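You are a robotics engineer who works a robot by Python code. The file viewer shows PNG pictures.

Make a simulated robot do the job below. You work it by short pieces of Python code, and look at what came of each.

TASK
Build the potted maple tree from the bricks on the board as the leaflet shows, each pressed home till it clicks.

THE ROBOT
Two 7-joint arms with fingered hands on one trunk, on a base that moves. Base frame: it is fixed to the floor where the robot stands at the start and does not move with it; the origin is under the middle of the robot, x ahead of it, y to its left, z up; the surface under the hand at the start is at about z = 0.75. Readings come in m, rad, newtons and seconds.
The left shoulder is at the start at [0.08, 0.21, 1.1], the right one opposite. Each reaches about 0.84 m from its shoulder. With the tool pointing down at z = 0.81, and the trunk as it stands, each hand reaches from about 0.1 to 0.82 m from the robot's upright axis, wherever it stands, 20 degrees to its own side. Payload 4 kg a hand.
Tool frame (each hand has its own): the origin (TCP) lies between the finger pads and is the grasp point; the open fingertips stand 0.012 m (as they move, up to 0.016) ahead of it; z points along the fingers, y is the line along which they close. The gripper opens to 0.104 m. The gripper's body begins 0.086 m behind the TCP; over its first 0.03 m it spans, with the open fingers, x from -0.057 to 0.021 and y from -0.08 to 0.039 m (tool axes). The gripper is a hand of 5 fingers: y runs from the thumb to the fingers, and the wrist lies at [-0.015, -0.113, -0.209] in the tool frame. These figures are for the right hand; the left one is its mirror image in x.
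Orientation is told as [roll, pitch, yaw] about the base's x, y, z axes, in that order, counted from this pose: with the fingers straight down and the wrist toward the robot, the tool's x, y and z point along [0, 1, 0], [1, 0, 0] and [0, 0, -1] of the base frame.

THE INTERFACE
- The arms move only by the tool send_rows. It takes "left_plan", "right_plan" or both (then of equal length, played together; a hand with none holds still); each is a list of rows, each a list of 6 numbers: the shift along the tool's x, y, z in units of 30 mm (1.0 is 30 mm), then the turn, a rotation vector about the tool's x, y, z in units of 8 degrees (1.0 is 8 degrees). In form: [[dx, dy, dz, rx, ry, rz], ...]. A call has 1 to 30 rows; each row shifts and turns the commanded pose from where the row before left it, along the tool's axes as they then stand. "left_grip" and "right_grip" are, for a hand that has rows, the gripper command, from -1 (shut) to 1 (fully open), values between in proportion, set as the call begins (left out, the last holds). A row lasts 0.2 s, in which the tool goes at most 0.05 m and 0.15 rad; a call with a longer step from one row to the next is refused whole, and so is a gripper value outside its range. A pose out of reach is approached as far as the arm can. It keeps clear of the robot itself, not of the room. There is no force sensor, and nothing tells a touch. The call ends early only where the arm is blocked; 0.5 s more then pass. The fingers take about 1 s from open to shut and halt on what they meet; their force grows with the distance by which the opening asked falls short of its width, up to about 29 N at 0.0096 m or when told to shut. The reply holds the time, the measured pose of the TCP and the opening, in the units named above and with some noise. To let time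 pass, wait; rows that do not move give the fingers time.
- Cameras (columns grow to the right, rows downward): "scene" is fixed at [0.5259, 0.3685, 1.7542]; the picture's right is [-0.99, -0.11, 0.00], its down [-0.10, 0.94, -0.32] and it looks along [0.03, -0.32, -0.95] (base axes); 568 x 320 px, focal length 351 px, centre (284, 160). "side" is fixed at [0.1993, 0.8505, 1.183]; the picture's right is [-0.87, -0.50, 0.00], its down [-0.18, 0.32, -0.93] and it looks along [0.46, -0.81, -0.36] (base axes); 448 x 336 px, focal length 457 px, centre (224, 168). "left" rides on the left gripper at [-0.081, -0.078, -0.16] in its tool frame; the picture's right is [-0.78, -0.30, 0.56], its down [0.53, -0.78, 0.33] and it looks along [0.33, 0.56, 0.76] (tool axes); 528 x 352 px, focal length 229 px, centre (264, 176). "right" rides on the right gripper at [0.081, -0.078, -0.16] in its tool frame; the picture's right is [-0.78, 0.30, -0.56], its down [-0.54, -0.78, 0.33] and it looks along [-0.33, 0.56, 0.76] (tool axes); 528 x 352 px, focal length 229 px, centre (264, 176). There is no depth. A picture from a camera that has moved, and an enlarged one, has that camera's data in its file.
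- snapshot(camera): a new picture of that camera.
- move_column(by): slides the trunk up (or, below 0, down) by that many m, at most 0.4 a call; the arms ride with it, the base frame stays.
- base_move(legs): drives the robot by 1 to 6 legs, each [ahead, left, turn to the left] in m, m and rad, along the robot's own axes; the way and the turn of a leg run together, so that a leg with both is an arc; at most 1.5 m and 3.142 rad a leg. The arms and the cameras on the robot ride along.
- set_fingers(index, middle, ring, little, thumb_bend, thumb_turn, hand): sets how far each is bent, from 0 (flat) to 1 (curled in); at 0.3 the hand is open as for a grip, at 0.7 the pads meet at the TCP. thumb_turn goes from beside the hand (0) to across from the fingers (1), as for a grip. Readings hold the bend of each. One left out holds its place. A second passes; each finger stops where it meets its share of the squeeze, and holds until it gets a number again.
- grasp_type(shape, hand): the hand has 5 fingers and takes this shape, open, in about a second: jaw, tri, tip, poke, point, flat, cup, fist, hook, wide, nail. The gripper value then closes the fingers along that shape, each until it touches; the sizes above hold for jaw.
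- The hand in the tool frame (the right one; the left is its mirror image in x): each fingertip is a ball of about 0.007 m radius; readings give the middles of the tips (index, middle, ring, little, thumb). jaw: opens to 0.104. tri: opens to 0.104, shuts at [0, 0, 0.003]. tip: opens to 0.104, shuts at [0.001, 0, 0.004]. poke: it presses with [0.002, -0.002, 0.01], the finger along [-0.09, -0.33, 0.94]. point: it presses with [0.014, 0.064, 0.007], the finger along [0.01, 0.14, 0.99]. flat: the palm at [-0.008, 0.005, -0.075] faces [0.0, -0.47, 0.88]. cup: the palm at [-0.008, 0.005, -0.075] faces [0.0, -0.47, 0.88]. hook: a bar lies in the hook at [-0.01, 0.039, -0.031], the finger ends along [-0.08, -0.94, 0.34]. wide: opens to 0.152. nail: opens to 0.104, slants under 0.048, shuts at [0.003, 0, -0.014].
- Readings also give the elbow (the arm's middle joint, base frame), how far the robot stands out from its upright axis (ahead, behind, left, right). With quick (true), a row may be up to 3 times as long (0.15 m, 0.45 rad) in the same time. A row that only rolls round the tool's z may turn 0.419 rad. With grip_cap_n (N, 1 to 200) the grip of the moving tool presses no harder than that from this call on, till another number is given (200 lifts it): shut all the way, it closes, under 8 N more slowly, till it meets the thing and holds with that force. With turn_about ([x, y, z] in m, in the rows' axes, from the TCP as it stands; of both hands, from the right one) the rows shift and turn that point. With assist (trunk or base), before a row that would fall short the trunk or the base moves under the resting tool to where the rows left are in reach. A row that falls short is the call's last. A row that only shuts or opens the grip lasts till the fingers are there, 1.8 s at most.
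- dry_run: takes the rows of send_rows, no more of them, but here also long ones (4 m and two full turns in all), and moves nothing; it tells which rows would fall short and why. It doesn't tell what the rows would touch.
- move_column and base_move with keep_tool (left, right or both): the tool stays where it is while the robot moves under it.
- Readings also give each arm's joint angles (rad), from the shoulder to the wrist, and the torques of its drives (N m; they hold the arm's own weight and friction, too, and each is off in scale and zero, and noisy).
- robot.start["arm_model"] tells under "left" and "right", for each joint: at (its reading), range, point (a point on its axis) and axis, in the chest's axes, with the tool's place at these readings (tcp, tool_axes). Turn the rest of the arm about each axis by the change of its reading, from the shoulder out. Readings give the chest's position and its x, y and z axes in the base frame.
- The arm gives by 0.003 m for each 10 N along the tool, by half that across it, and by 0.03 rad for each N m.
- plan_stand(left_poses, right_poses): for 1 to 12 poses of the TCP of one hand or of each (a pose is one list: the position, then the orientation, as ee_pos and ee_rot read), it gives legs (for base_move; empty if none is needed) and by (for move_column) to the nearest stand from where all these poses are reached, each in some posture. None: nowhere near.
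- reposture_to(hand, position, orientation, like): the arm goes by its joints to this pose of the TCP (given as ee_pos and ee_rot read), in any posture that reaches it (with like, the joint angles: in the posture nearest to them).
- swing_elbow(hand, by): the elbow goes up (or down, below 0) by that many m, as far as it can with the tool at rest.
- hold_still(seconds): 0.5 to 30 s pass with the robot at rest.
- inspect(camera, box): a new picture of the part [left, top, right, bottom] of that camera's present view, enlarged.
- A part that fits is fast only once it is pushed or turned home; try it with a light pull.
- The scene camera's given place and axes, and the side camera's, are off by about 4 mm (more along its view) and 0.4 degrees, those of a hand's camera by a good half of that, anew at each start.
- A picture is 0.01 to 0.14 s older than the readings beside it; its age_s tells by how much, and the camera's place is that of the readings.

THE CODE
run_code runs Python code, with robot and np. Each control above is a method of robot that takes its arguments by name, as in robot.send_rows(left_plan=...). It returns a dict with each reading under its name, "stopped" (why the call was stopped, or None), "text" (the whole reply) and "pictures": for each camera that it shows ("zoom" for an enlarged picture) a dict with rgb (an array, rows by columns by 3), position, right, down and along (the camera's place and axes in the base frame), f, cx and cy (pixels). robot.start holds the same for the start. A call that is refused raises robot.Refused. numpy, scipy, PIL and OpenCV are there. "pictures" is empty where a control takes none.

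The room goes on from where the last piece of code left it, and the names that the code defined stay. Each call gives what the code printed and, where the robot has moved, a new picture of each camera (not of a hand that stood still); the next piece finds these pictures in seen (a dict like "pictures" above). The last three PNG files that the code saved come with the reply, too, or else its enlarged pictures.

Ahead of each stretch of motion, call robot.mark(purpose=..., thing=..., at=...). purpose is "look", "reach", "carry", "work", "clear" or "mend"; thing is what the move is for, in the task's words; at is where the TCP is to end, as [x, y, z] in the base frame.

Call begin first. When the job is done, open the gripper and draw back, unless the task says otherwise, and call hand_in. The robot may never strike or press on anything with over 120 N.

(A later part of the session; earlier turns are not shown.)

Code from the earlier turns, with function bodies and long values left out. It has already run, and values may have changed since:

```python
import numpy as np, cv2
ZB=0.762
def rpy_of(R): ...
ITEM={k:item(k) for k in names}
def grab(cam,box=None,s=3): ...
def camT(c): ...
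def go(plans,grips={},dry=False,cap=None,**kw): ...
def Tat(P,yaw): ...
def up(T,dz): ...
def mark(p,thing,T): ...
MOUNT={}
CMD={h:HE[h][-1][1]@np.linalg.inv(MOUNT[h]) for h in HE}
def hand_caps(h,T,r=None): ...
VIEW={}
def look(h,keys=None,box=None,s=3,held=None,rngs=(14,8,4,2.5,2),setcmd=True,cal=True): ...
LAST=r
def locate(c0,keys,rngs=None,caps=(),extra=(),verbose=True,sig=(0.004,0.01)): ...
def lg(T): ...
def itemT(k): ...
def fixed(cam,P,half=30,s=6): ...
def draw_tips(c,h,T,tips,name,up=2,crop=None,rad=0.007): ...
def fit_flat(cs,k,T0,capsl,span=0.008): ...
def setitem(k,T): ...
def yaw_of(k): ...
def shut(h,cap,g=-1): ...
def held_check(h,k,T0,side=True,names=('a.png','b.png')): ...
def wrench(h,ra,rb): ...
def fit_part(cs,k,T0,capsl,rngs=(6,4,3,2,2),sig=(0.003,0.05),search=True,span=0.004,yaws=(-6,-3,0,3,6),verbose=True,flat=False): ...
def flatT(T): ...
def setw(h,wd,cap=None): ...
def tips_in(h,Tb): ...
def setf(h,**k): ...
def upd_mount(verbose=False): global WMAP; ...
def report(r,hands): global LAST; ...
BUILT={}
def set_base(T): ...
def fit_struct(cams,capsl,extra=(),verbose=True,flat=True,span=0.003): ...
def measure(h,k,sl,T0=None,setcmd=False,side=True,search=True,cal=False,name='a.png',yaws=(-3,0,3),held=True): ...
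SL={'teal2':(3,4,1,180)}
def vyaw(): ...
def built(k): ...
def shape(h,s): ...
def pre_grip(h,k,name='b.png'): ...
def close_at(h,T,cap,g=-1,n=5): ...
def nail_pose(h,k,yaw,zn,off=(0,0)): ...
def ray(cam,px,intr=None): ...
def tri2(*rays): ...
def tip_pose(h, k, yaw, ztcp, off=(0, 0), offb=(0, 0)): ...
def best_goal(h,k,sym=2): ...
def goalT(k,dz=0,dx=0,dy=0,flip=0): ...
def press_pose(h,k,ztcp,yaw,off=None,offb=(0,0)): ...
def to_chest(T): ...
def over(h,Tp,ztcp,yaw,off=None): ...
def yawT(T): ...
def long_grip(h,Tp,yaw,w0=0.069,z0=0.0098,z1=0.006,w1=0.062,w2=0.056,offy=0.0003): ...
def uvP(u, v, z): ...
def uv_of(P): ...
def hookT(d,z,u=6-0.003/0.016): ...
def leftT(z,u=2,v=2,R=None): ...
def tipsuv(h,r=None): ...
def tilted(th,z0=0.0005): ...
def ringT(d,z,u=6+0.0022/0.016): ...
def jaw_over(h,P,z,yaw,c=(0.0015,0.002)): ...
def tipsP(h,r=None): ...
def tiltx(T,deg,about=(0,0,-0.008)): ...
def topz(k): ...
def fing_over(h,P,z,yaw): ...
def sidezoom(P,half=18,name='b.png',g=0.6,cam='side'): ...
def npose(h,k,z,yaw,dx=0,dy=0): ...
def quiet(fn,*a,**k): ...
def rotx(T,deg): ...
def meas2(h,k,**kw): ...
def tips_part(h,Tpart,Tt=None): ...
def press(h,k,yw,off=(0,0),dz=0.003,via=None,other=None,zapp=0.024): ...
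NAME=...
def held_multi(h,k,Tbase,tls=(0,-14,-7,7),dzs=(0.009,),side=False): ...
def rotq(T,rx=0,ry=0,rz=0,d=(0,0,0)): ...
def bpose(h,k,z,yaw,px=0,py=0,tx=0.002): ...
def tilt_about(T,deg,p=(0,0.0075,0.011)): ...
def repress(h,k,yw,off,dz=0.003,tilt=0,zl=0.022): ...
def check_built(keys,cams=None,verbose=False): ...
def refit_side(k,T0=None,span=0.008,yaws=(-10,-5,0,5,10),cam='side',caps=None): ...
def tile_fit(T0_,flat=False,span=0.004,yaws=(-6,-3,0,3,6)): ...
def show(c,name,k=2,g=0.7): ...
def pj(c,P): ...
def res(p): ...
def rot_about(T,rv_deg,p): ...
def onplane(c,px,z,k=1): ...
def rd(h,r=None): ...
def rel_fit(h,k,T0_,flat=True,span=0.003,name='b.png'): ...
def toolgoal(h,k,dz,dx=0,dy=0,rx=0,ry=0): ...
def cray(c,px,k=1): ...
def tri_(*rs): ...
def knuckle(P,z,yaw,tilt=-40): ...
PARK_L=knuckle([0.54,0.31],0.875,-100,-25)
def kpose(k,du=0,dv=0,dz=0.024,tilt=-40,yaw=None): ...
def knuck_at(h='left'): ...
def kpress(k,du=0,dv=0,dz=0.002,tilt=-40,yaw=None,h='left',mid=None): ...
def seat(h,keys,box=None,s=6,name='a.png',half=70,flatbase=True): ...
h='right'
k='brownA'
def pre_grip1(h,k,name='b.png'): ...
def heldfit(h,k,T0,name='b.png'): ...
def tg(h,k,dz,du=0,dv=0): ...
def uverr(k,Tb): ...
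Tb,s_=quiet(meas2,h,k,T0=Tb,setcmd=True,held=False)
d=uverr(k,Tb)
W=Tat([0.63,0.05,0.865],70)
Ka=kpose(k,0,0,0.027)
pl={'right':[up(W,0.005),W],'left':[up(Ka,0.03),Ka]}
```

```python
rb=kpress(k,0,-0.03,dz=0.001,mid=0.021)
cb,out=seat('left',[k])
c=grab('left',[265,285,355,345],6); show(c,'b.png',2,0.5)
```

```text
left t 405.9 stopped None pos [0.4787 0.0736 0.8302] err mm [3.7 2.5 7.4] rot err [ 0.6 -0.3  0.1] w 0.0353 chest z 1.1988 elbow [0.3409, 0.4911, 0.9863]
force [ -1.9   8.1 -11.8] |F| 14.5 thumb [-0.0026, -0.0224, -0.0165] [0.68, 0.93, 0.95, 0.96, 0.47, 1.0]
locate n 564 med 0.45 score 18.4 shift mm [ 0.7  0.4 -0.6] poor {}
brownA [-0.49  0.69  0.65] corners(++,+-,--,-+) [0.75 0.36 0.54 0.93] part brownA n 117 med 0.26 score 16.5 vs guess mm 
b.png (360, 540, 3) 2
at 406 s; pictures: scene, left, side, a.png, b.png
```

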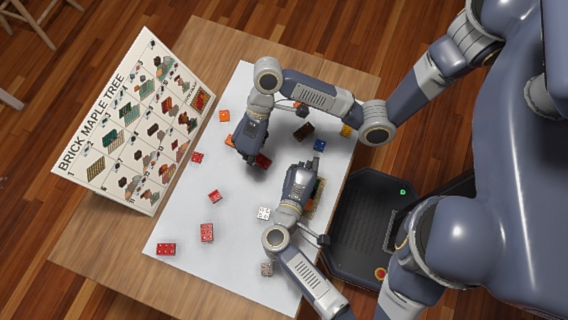

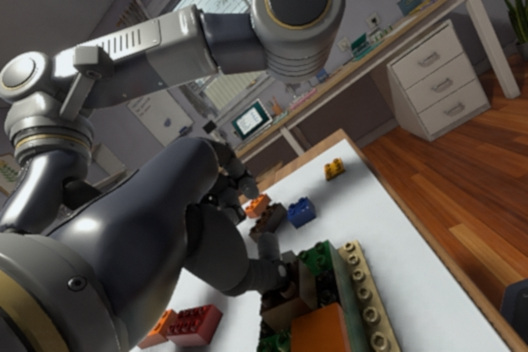

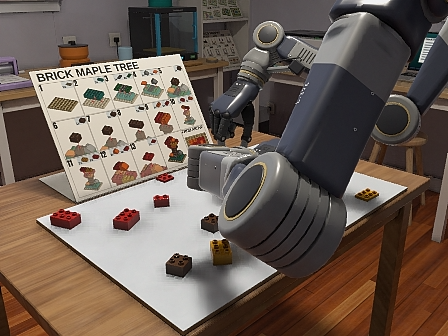

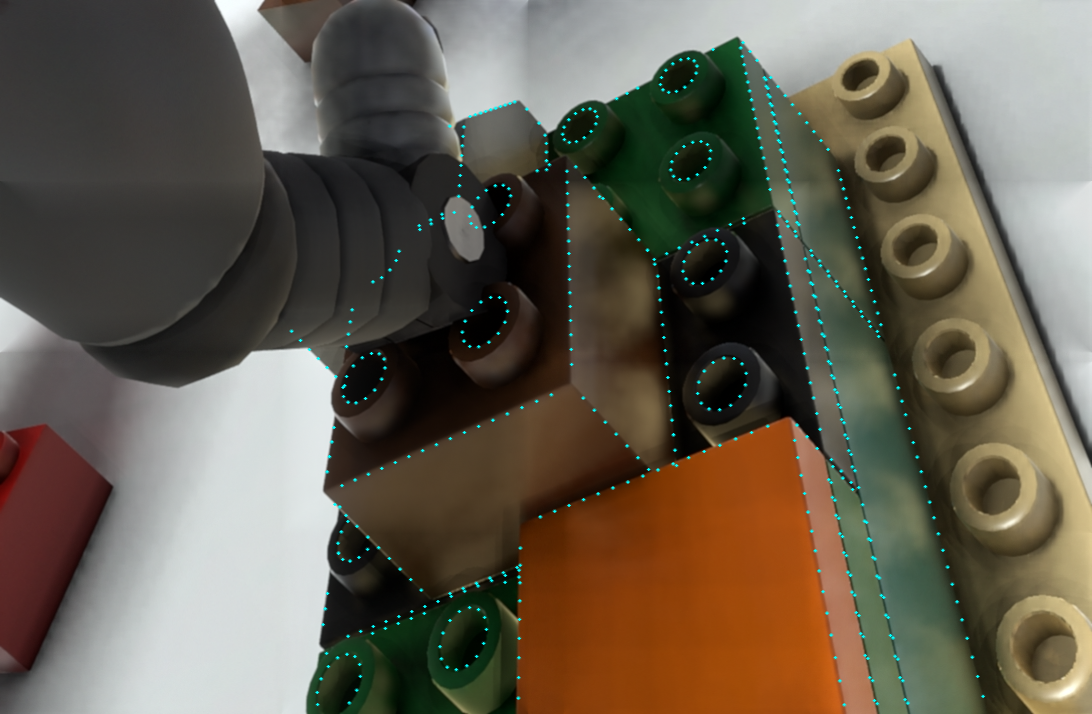

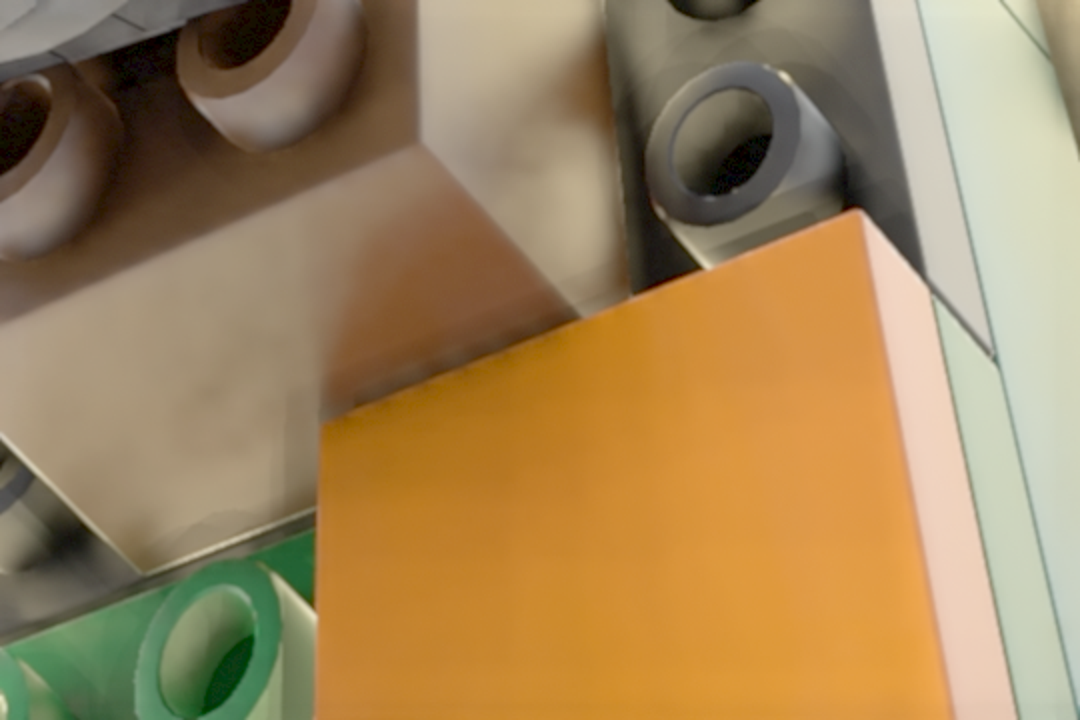

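```python
built(k)
def rebase(h,verbose=True,setcmd=False):
    loose=[j for j in ITEM if j!='base' and j not in BUILT]
    cf,s=quiet(look,h,keys=loose,setcmd=setcmd,cal=False)
    if verbose: print(s.strip())
    Tt=camT(cf)@np.linalg.inv(MOUNT[h]);caps=hand_caps(h,Tt)
    fit_struct([cf],[caps])
    return cf
B0=itemT('base').copy()
cf=rebase('left'); print(itemT('base')[:3,3]-B0[:3,3])
set_base(B0)
cf=rebase('right'); print(itemT('base')[:3,3]-B0[:3,3])
set_base(B0)
```

```text
(cams, capsl, extra=(), verbose=True, flat=True, span=0.003)
locate n 679 med 0.34 score 20.5 shift mm [ 2.1  2.  -1.8] poor {}
 tool by vision [0.4779 0.0725 0.8285] [   0.09  -39.42 -105.09] vs cmd mm [2.89 1.39 5.69] [ 0.54 -0.22 -0.21]
 base n 711 med 0.54 score 16.6 moved mm [ 0.47  0.47 -0.  ] deg [ 0.   -0.   -0.06]
[ 0.0005  0.0005 -0.    ]
locate n 1116 med 0.26 score 17.5 shift mm [ 0.2 -1.   0.8] poor {}
 tool by vision [0.63   0.0505 0.8652] [ 0.03 -0.26 69.84] vs cmd mm [-0.    0.46  0.17] [ 0.25 -0.07 -0.16]
 base n 857 med 0.43 score 9.6 moved mm [0.05 0.07 0.  ] deg [-0.    0.   -0.12]
[0.0001 0.0001 0.    ]
at 406 s; pictures: 4936_zoom.png, 4937_zoom.png, 4938_zoom.png
```

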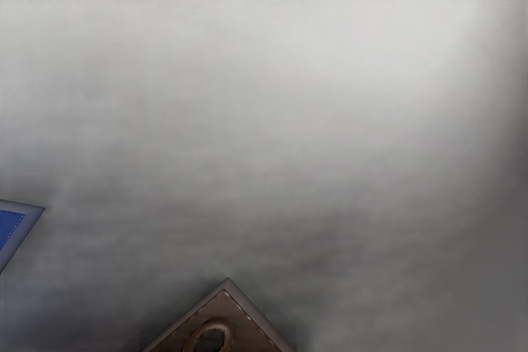

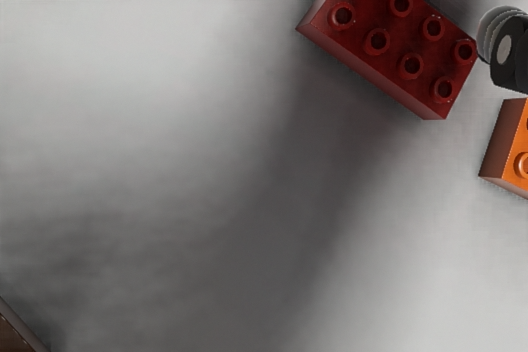

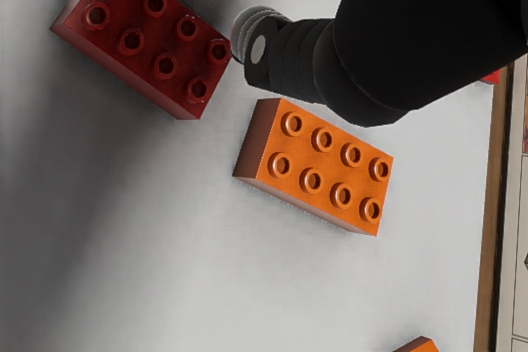

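```python
def lift_off(h='left',dz=0.03,v=0.012):
    return go({h:[up(CMD[h],dz*0.5),up(CMD[h],dz)]},v=v)
MID_L=knuckle([0.52,0.375],0.885,-100,-25)
mark('clear',NAME['brownA'],MID_L)
r=lift_off()
h='right';k='brownB'
TB=bpose(h,k,ZB+0.0150,81.8,tx=0.0)
pl={'left':[up(CMD['left'],0.015),MID_L],'right':[up(TB,0.07),up(TB,0.032)]}
print(go(pl,dry=True).split('\n')[0])
mark('reach',NAME[k],TB)
r=go(pl,v=0.035)
cf=rebase('left',setcmd=True)
Tp=pre_grip1(h,k)
```

```text
left t 407.2 stopped None pos [0.4781 0.0724 0.8531] err mm [3.1 1.3 0.3] rot err [-0.  0.  0.] w 0.038 chest z 1.1997 elbow [0.3412, 0.4983, 0.9943]
9 rows; every row is in reach
left fingertips at the last pose, as now bent (base frame): [[0.504, 0.309, 0.912], [0.521, 0.347, 0.929], [0.538, 0.351, 0.936], [0.55, 0.352, 0.941], [0.512, 0.355, 0.891]]
right fingertips at the last pose, as now bent (base frame): [[0.599, 0.22, 0.803], [0.604, 0.189, 0.855], [0.619, 0.183, 0.863], [0.631, 0.18, 0.868], [0.592, 0.167, 0.804]]
every row is in reach
left t 409.7 stopped None pos [0.5133 0.3253 0.8858] err mm [3.6 2.7 0.2] rot err [-0.2  0.1 -0. ] w 0.038 chest z 1.1988 elbow [0.2698, 0.569, 1.1013]
right t 409.7 stopped None pos [0.5984 0.1919 0.8029] err mm [ 1.1 -0.7 -0.4] rot err [ 0.4  0.1 -0.4] w 0.0376 chest z 1.1988 elbow [0.3132, -0.0048, 0.9493]
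locate n 1302 med 0.45 score 20.2 shift mm [ 2.1  0.4 -0.2] poor {'yplate': 0.79}
 tool by vision [0.5126 0.3234 0.8859] [ -0.19 -25.23 -99.89] vs cmd mm [2.84 0.74 0.3 ] [-0.19  0.21  0.03]
 base n 1307 med 0.46 score 18.9 moved mm [2.03 0.99 0.  ] deg [-0.    0.   -0.01]
locate n 427 med 0.2 score 23.4 shift mm [ 1.6 -2.4  1. ] poor {}
 tool by vision [0.5985 0.1935 0.8032] [ 0.21 -0.24 81.35] vs cmd mm [ 1.09  0.95 -0.1 ] [ 0.27  0.17 -0.45]
 part brownB n 126 med 0.25 score 21.4 vs guess mm [ 0.03 -0.01  0.  ] deg [-0.    0.    0.09] sd/px [0.05 0.05 0.  ]
 part in hand mm [ 0.7 -1.5 46.9] yaw 81.9
[[27.4, -1.6, 43.4], [-26.6, -0.3, 43.6]]
at 410 s; pictures: scene, right, left, side, b.png
```

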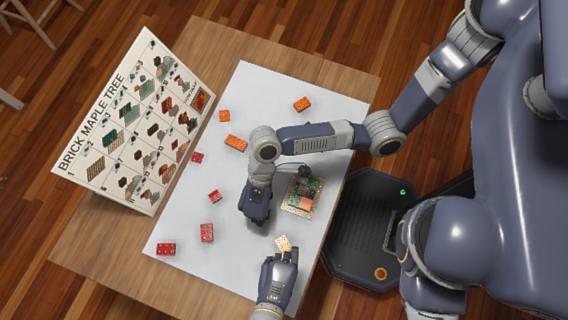

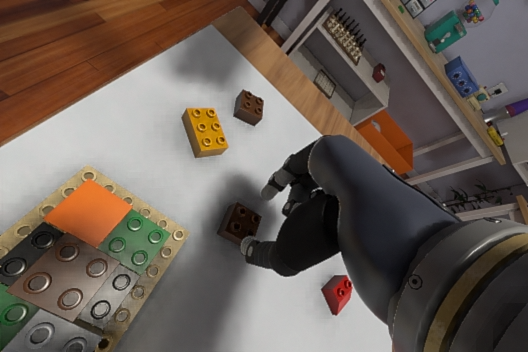

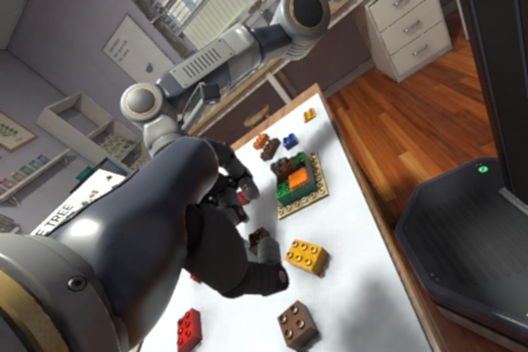

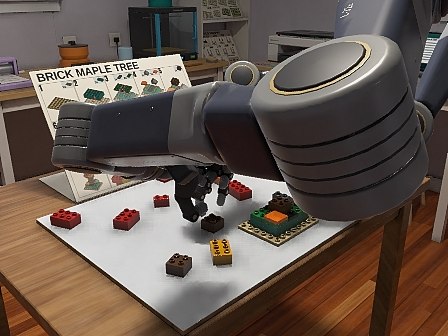

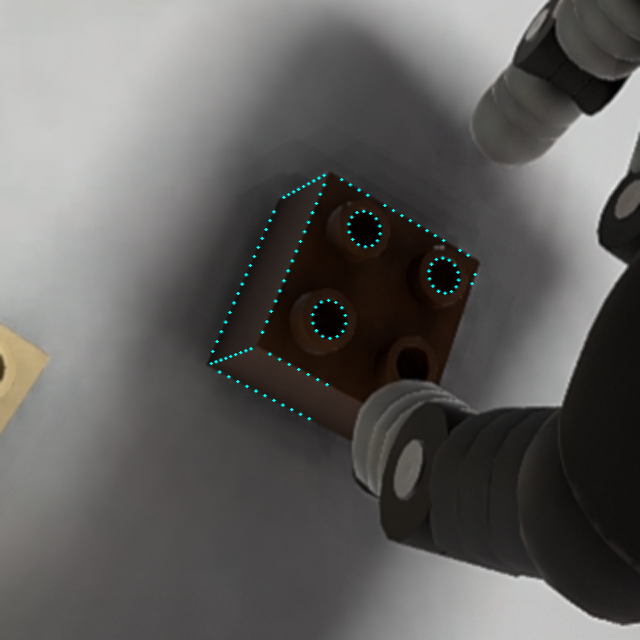

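```python
TB=bpose(h,k,ZB+0.0150,yawT(Tp),tx=0.0)
r=go({h:[up(TB,0.018),TB]},v=0.012)
r=setw(h,0.025,6)
Tb=heldfit(h,k,itemT(k))
def choose_ang(h,k,u,v,l,yaw,angs=(0,90,180,270)):
    best=None
    for a in angs:
        SL[k]=(u,v,l,a); y=np.degrees(rpy_of(toolgoal(h,k,0)[:3,:3]))[2]
        e=abs((y-yaw+180)%360-180)
        if best is None or e<best[0]: best=(e,a,y)
    SL[k]=(u,v,l,best[1]); print('ang',best[1],'tool yaw',round(best[2],1))
choose_ang(h,k,4,3,8,75)
cf=rebase('right')
```

```text
right t 411.1 stopped None pos [0.5981 0.1916 0.7696] err mm [ 0.7 -1.  -1.7] rot err [ 0.1 -0.   0.5] w 0.0376 chest z 1.1988 elbow [0.3097, -0.0106, 0.9497]
right t 412.2 stopped None pos [0.598  0.1916 0.7696] err mm [ 0.6 -1.  -1.7] rot err [ 0.1 -0.   0.5] w 0.0282 chest z 1.1988 elbow [0.3097, -0.0106, 0.9497]
[[-0.0002, 0.0198, 0.0035], [-0.0092, -0.0039, -0.0519], [0.0003, -0.0213, 0.0036]] [0.59, 0.96, 0.98, 0.99, 0.6, 1.0] [-0.06, 16.09, -0.12, 4.97, 0.75, 0.21, -0.03]
locate n 372 med 0.17 score 23.5 shift mm [ 1.5 -1.2 -0. ] poor {}
 tool by vision [0.5972 0.1919 0.7708] [ 0.02  0.15 82.27] vs cmd mm [-0.18 -0.63 -0.51] [-0.14  0.04  0.36]
 part brownB n 86 med 0.1 score 19.9 vs guess mm [-0.9  -0.95  1.02] deg [1.31 0.14 0.46] sd/px [0.32 0.31 0.65]
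 in hand [ 0.7 -0.6 13.5] z-ZB 1.0 tilt [ 0.1 -1.3] tips [[20.6, -0.9, 9.5], [-20.5, -0.3, 10.4]]
ang 180 tool yaw 75.1
locate n 373 med 0.17 score 23.5 shift mm [ 1.5 -1.2 -0. ] poor {}
 tool by vision [0.5972 0.1919 0.7707] [ 0.02  0.15 82.27] vs cmd mm [-0.    0.   -0.01] [ 0.  0. -0.]
 base n 648 med 0.73 score 16.7 moved mm [-0.29  0.45  0.  ] deg [ 0.   -0.   -0.11]
at 412 s; pictures: scene, right, side, b.png
```

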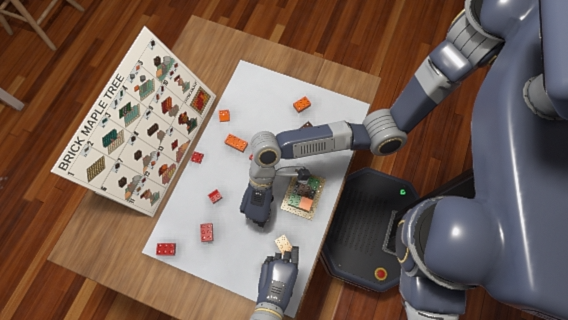

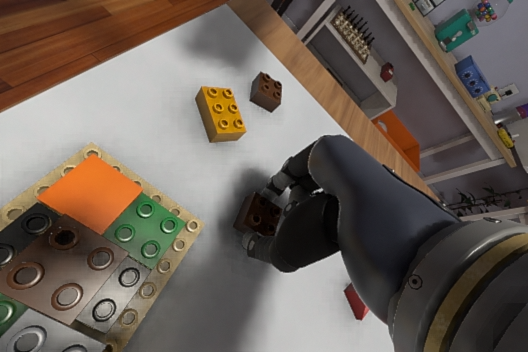

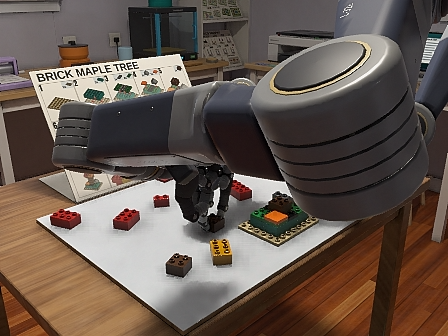

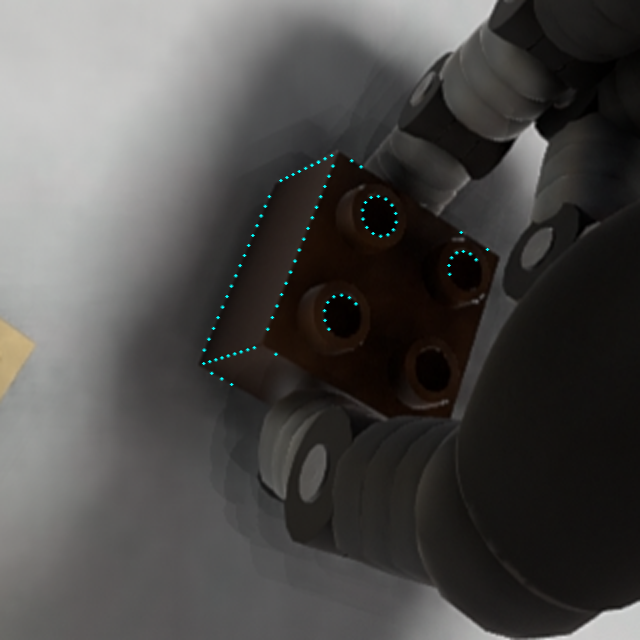

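```python
Tg=tg(h,k,0.018)
mark('carry',NAME[k],tg(h,k,0.003))
r=go({h:[up(CMD[h],0.012),up(CMD[h],0.05)]},v=0.014)
pl={h:[up(CMD[h],0.04),up(Tg,0.02),Tg],'left':[PARK_L]}
r=go(pl,v=0.025)
def m2(h,k,n=2,**kw):
    for i in range(n-1): Tb,s_=quiet(meas2,h,k,setcmd=True,**kw); print([x for x in s_.split('\n') if 'base n' in x][0])
    Tb=meas2(h,k,setcmd=True,**kw); d=uverr(k,Tb); return Tb,d
Tb,d=m2(h,k)
```

```text
right t 413.8 stopped None pos [0.5974 0.1919 0.8214] err mm [ 0.2 -0.   0.6] rot err [ 0.3 -0.1  0.1] w 0.0298 chest z 1.1992 elbow [0.3126, -0.0042, 0.953]
right t 415.9 stopped None pos [0.4914 0.1228 0.8391] err mm [-0.7  0.3  0.2] rot err [ 0.3 -0.2 -0.2] w 0.0298 chest z 1.199 elbow [0.22, -0.0647, 0.9053]
left t 415.9 stopped None pos [0.5303 0.2586 0.8748] err mm [ 0.6  1.  -0.8] rot err [-0.2  0.1 -0. ] w 0.038 chest z 1.199 elbow [0.3005, 0.5605, 1.0785]
 base n 2386 med 0.34 score 16.7 moved mm [0.19 0.06 0.  ] deg [0.  0.  0.2]
  other: locate n 2151 med 0.44 score 15.7 shift mm [ 2.   1.2 -1.8] poor {'orange23': 1.1, 'brown24': 0.82, 'green2': 0.7, 'gslope': 0.81}
locate n 634 med 0.2 score 23.9 shift mm [ 0.  -0.3 -0.6] poor {}
 tool by vision [0.4909 0.1224 0.8392] [-0.29  1.2  74.78] vs cmd mm [ 0.   -0.01  0.01] [0. 0. 0.]
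 base n 2388 med 0.34 score 16.7 moved mm [0.04 0.01 0.  ] deg [-0.    0.   -0.01]
 part brownB n 178 med 0.28 score 22.3 vs guess mm [ 0.07  0.04 -0.08] deg [ 0.04 -0.01 -0.02] sd/px [0.06 0.06 0.09]
 => part in goal frame mm [-0.43  1.48 18.15] deg [ 0.49  0.6  -0.74] in hand [ 0.8 -0.5 13.6]
   uvz err [ 0.43 -1.48 18.15] rot about u,v,z [-0.49 -0.6  -0.74]
at 416 s; pictures: scene, right, left, side, a.png
```

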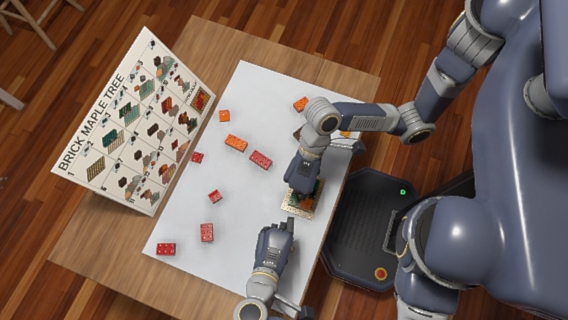

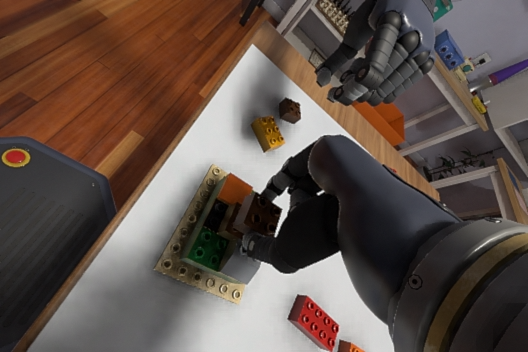

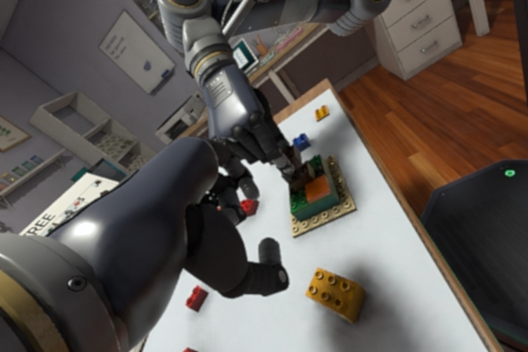

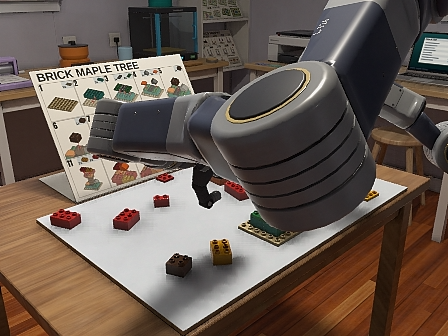

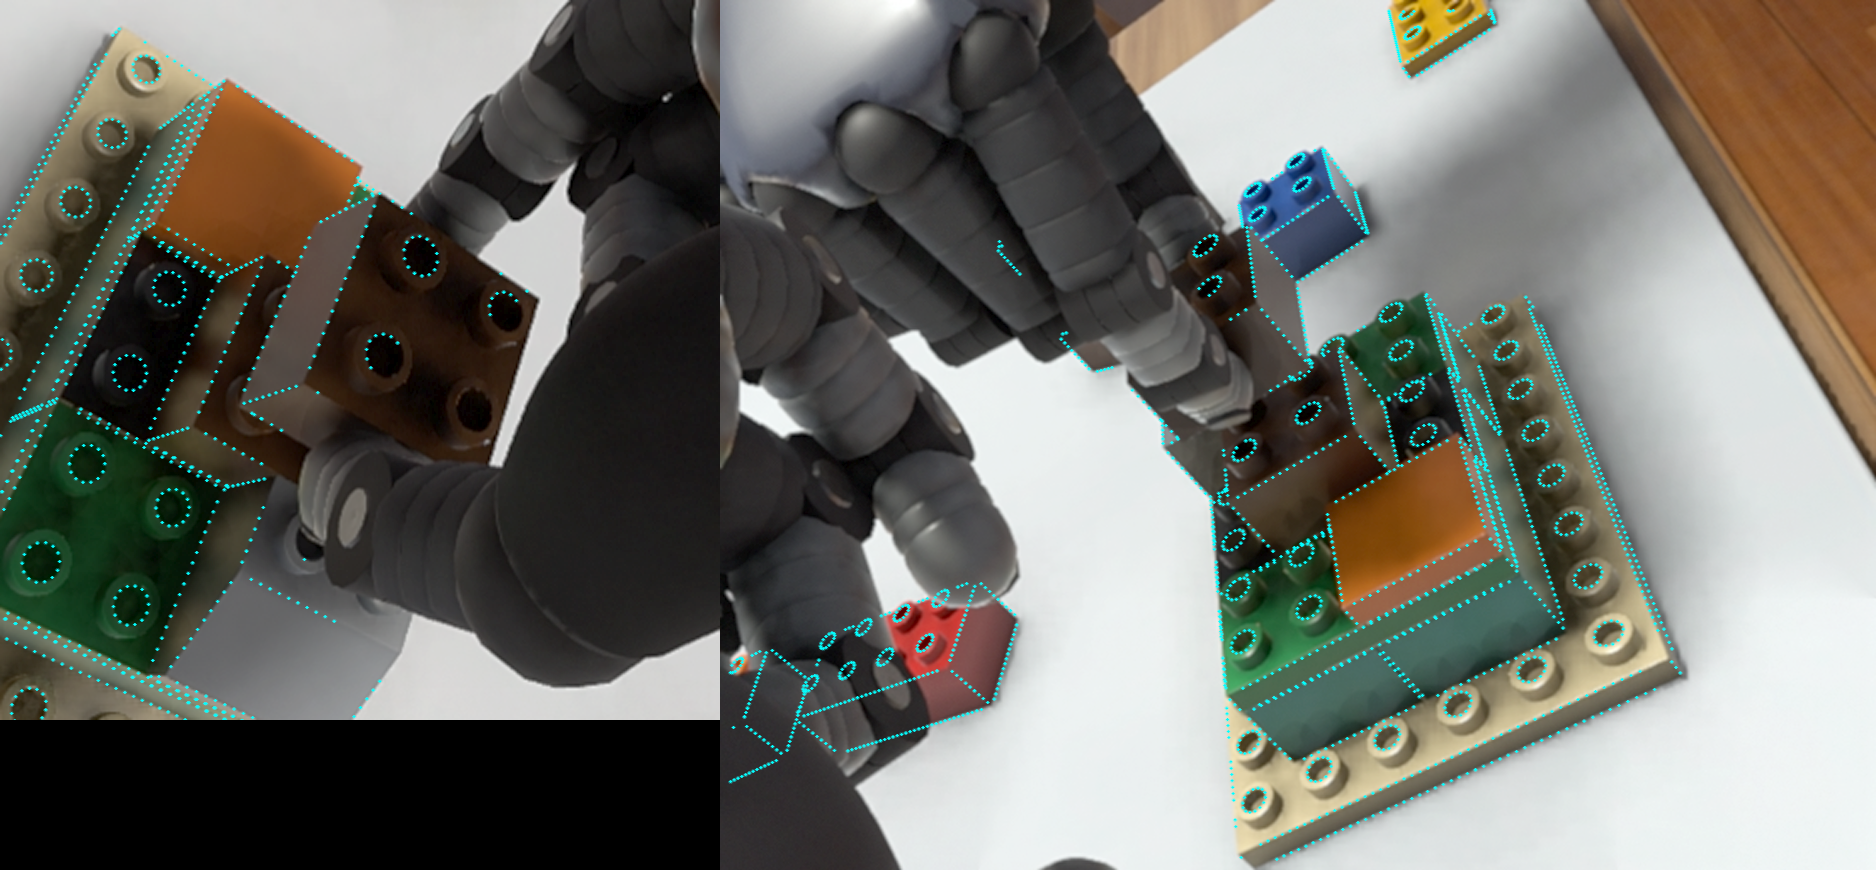

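```python
c=grab('right',[175,190,275,290],6); show(c,'b.png',2,0.5)
print(check_built(['gslope','brownA'],[VIEW['right']]).keys())
r=go({h:[tg(h,k,0.0065)]},v=0.006)
Tb,d=m2(h,k,1)
```

```text
b.png (600, 600, 3) 2
gslope [ 0.08 -0.32  0.82] corners(++,+-,--,-+) [0.76 0.84 0.87 0.79] part gslope n 123 med 0.19 score 14.2 vs guess mm 
brownA [-1.3  -1.99  3.95] corners(++,+-,--,-+) [3.58 4.46 4.32 3.44] part brownA n 104 med 0.22 score 11.3 vs guess mm 
dict_keys(['gslope', 'brownA'])
right t 417.4 stopped None pos [0.4943 0.122  0.8271] err mm [ 2.1 -0.3 -0.4] rot err [-0.1 -0.1  0.2] w 0.0298 chest z 1.1996 elbow [0.2204, -0.07, 0.9052]
  other: locate n 2035 med 0.44 score 15.5 shift mm [ 1.9  1.1 -1.8] poor {'orange23': 1.23, 'brown24': 1.08, 'green2': 0.73, 'tile': 0.72, 'gslope': 1.49, 'brownA': 0.71}
locate n 588 med 0.21 score 23.9 shift mm [ 1.  -0.2  0.2] poor {}
 tool by vision [0.4938 0.1234 0.8272] [-0.86  0.74 75.65] vs cmd mm [ 1.56  1.01 -0.34] [-0.16 -0.05  0.14]
 base n 2321 med 0.32 score 16.9 moved mm [0.01 0.01 0.  ] deg [-0.    0.   -0.01]
 part brownB n 178 med 0.29 score 22.5 vs guess mm [ 0.11  0.32 -0.22] deg [0.57 0.14 0.2 ] sd/px [0.06 0.07 0.09]
 => part in goal frame mm [ 1.66 -1.29  5.94] deg [ 0.2  -0.37  0.36] in hand [ 0.7 -0.1 13.8]
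   uvz err [-1.66  1.29  5.94] rot about u,v,z [-0.2   0.37  0.36]
at 417 s; pictures: scene, right, side, b.png, a.png
```

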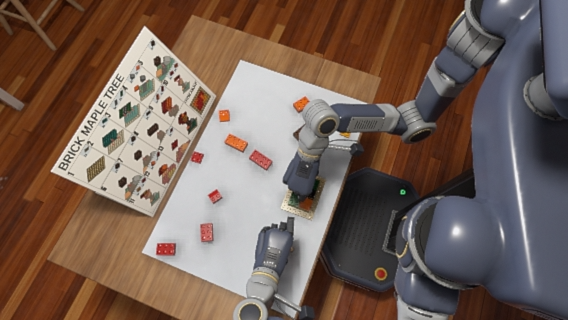

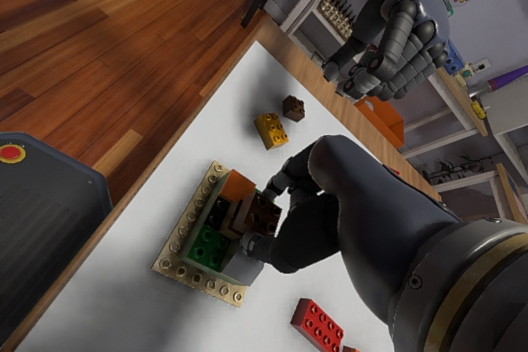

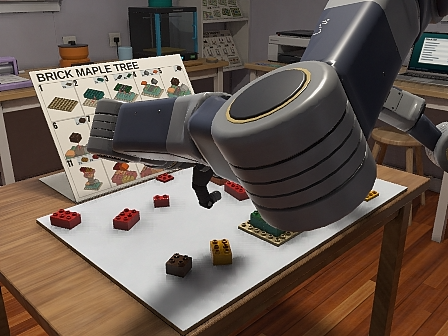

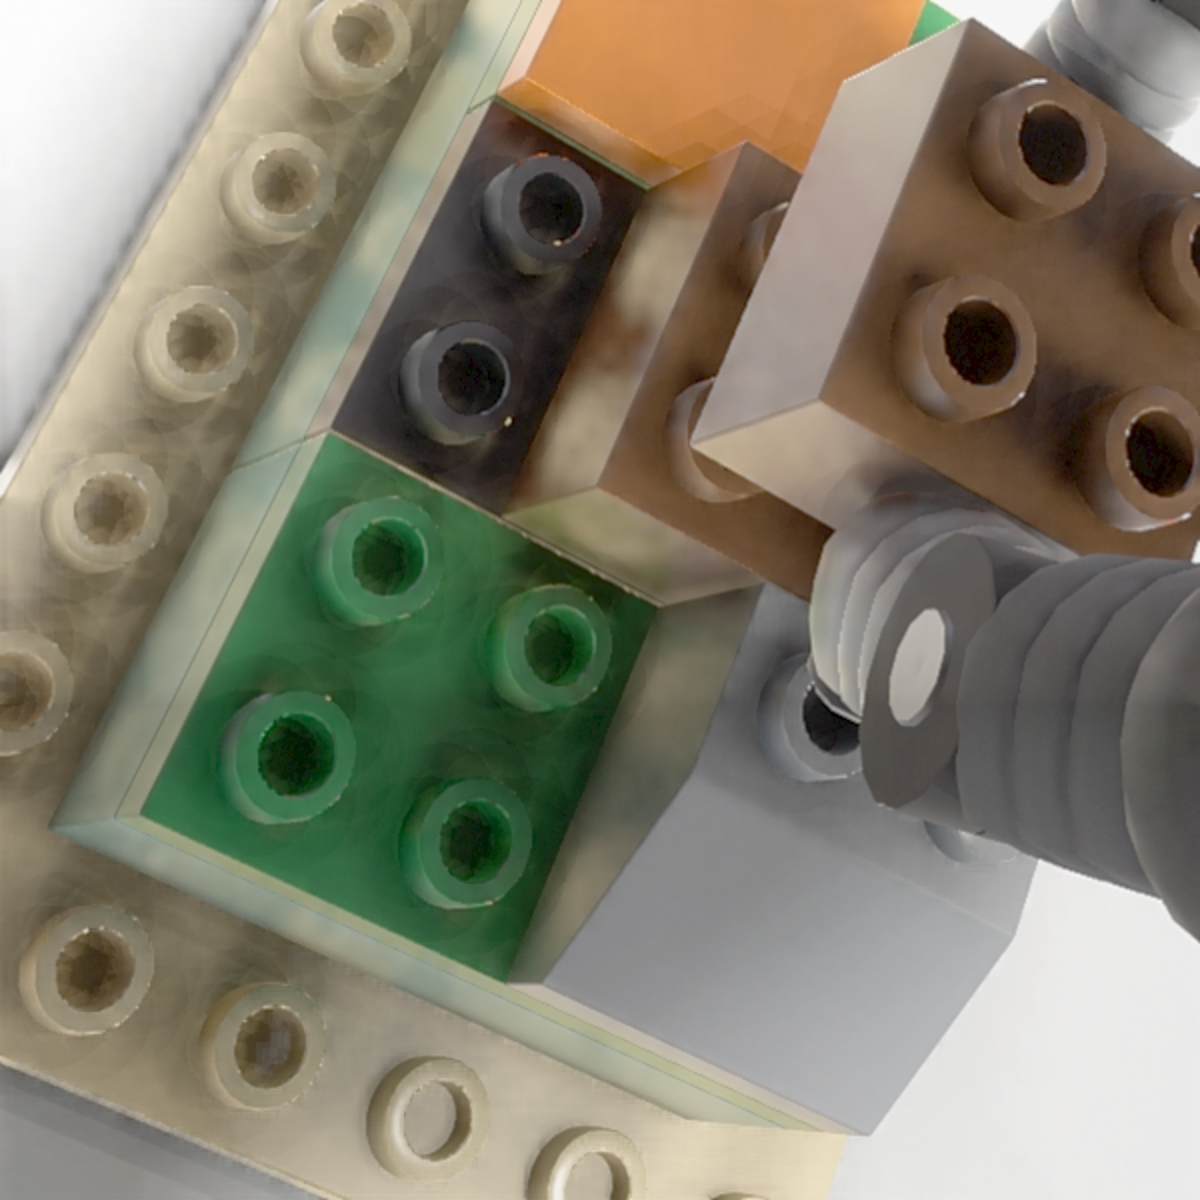

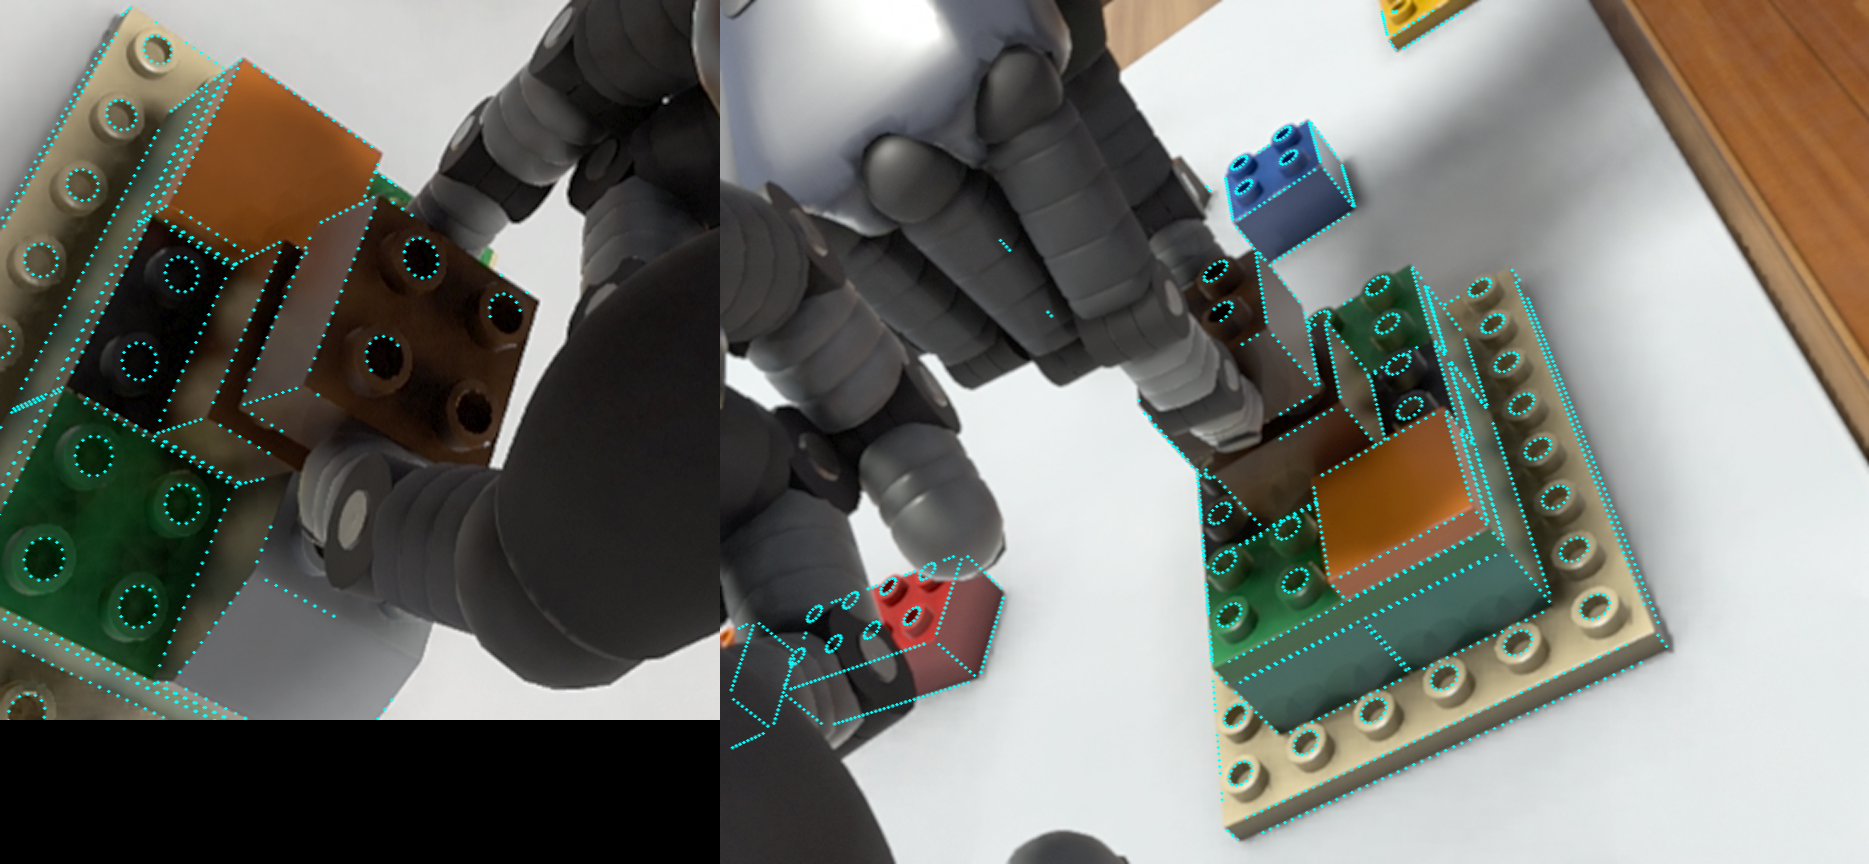

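```python
r=go({h:[tg(h,k,0.0058),tg(h,k,0.0030)]},v=0.002,blend=0.001)
Tb,d=m2(h,k,1)
```

```text
right t 418.3 stopped None pos [0.4937 0.1221 0.8249] err mm [ 1.6 -0.1  0.6] rot err [-0.1  0.  -0.1] w 0.0299 chest z 1.1996 elbow [0.2158, -0.0698, 0.9052]
  other: locate n 2073 med 0.44 score 15.3 shift mm [ 1.9  1.3 -2. ] poor {'orange23': 1.42, 'brown24': 1.5, 'black': 0.73, 'green2': 0.71, 'gslope': 0.83}
locate n 587 med 0.2 score 23.9 shift mm [ 1.4 -1.   1.6] poor {}
 tool by vision [0.4922 0.1221 0.8245] [-0.99  1.27 75.17] vs cmd mm [ 0.05 -0.06  0.19] [-0.13  0.1  -0.11]
 base n 2309 med 0.33 score 16.8 moved mm [ 0.03 -0.15 -0.  ] deg [-0.    0.   -0.04]
 part brownB n 179 med 0.27 score 22.5 vs guess mm [-0.29  0.07  0.35] deg [0.35 0.85 0.28] sd/px [0.05 0.07 0.09]
 => part in goal frame mm [0.06 0.32 3.54] deg [0.98 0.03 0.2 ] in hand [ 1.  -0.1 13.4]
   uvz err [-0.06 -0.32  3.54] rot about u,v,z [-0.98 -0.03  0.2 ]
at 418 s; pictures: scene, side, a.png
```

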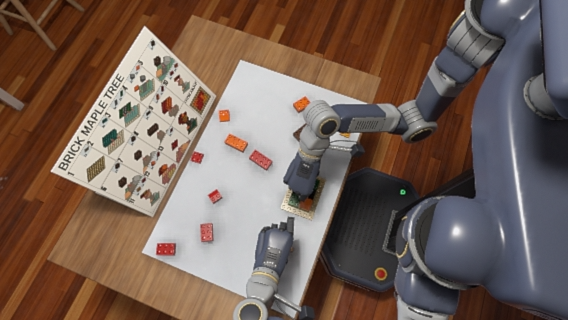

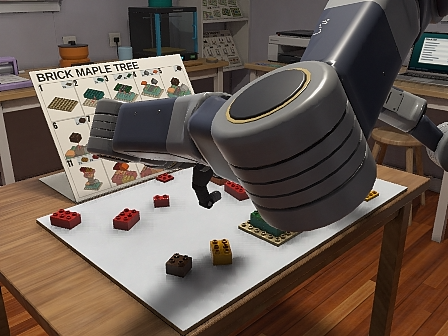

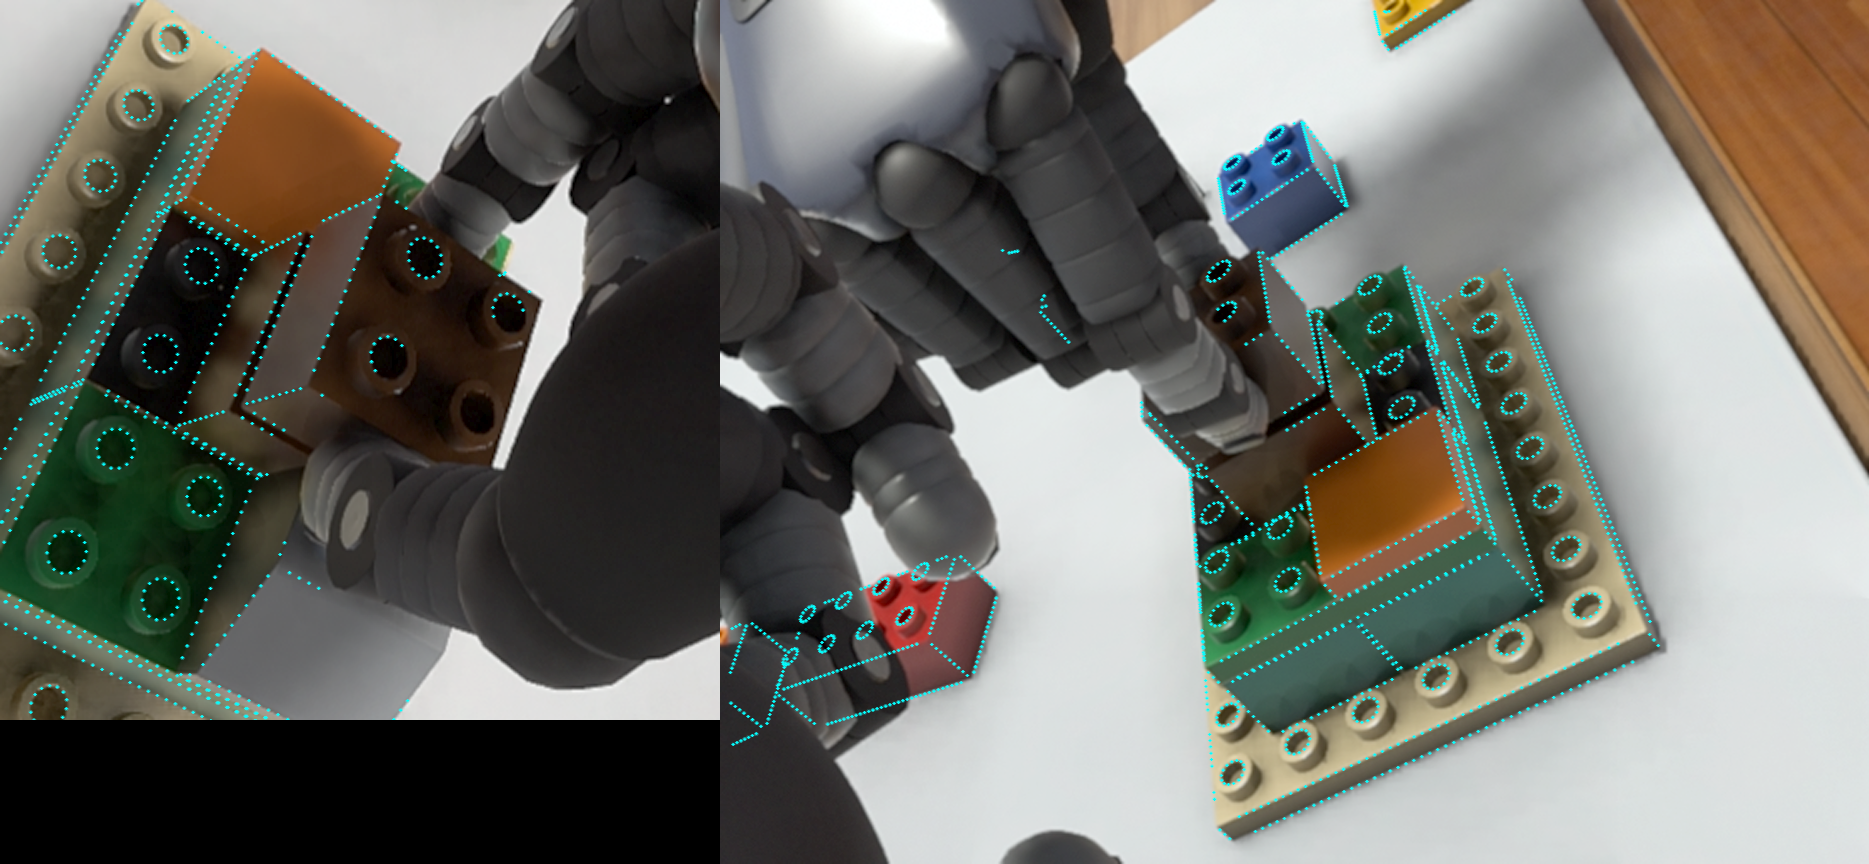

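```python
def release(h,k,Tb,w=0.038,cap=6):
    mark('clear',NAME[k],up(CMD[h],0.04))
    r=setw(h,w,cap)
    Tb,s_=quiet(meas2,h,k,T0=Tb,setcmd=True,held=False); d=uverr(k,Tb); setitem(k,Tb)
    ok=abs(d[0])<0.8 and abs(d[1])<0.8 and d[2]<4.4
    print('captured',ok); return Tb,ok
def sync(h,k=None,box=None):
    """hand pose relative to the build (base map kept)"""
    cf,s=quiet(look,h,keys=[j for j in ITEM],setcmd=False,cal=False)
    Tt=camT(cf)@np.linalg.inv(MOUNT[h]);caps=hand_caps(h,Tt)
    keys=['base']+list(BUILT)+([k] if k and k not in BUILT else [])
    cb,s2=quiet(locate,cf,keys,caps=caps,rngs=(5,3,2,2))
    T2=camT(cb)@np.linalg.inv(MOUNT[h]); T2[:3,:3]=Tt[:3,:3] if False else T2[:3,:3]
    print(' sync all',((Tt[:3,3]-CMD[h][:3,3])*1e3).round(1),'build',((T2[:3,3]-CMD[h][:3,3])*1e3).round(1),'reading',((rd(h,LAST)[:3,3]-CMD[h][:3,3])*1e3).round(1),s2.strip()[:40])
    CMD[h][:3,3]=T2[:3,3]
    return cb
Tb,ok=release(h,k,Tb)
assert ok
TC=bpose(h,'brownC',ZB+0.0150,97.6,tx=0.0)
W=Tat([0.63,0.06,0.88],85)
print(go({h:[up(CMD[h],0.04),W,up(TC,0.08),TC]},dry=True).split('\n')[0])
r=go({h:[up(CMD[h],0.02),up(CMD[h],0.04)]},v=0.02)
Ka=kpose(k,0,0,0.027)
pl={'right':[W],'left':[up(Ka,0.025),Ka]}
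mark('reach',NAME['brownC'],TC)
r=go(pl,v=0.03)
cb=sync('left',k)
print(knuck_at(), (topz(k)-ZB)*1e3)
show(grab('left',[220,200,400,350],5),'a.png',1)
```

```text
right t 419.6 stopped None pos [0.493  0.1218 0.8242] err mm [ 0.9 -0.3 -0.3] rot err [-0.  -0.1  0. ] w 0.0372 chest z 1.1995 elbow [0.2141, -0.071, 0.9027]
[[0.0, 0.0256, 0.0044], [-0.0083, -0.0035, -0.0507], [0.0002, -0.0268, 0.0026]] [0.55, 0.95, 0.96, 0.98, 0.55, 1.0] [-0.43, 10.23, 0.26, 4.35, 0.58, 0.4, -0.03]
   uvz err [-0.03 -0.32  3.49] rot about u,v,z [-1.25 -0.01  0.08]
captured True
16 rows; right hand would fall short: row 14, 15, 16 (row 14: the arm would meet the other arm; short by 0.006 m and 0.0 rad; the last pose is in reach with the trunk moved by -0.1 m; with assist the robot looks for a place from which the rows are in reach)
right fingertips at the last pose, as now bent (base frame): [[0.565, 0.367, 0.773], [0.577, 0.338, 0.827], [0.594, 0.337, 0.834], [0.605, 0.338, 0.841], [0.572, 0.315, 0.773]]
right hand would fall short: row 14, 15, 16 (row 14: the arm would meet the other arm; short by 0.006 m and 0.0 rad; the last pose is in reach with the trunk moved by -0.1 m; with assist the robot looks for a place from which the rows are in reach)
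right t 420.8 stopped None pos [0.4921 0.1214 0.8649] err mm [-0.2 -0.2  1.3] rot err [ 0.  -0.1  0. ] w 0.0382 chest z 1.1995 elbow [0.2331, -0.0577, 0.9089]
right t 423.1 stopped None pos [0.6288 0.0593 0.8803] err mm [-1.2 -0.7  0.3] rot err [ 0.3 -0.   0. ] w 0.0382 chest z 1.1978 elbow [0.3542, -0.0287, 0.9675]
left t 423.1 stopped None pos [0.4768 0.0742 0.8659] err mm [-0.7  1.9 -2.1] rot err [-0.1 -0.   0.2] w 0.038 chest z 1.1978 elbow [0.3414, 0.5059, 0.9981]
 sync all [-1.8 -0.3 -2.4] build [-1.7 -0.2 -2.3] reading [-0.7  1.9 -2.1] locate n 547 med 0.43 score 17.3 shift m
[ 4.0681  2.8633 95.0778] 70.40011067585783
a.png (750, 900, 3) 1
at 423 s; pictures: scene, right, left, side, a.png
```

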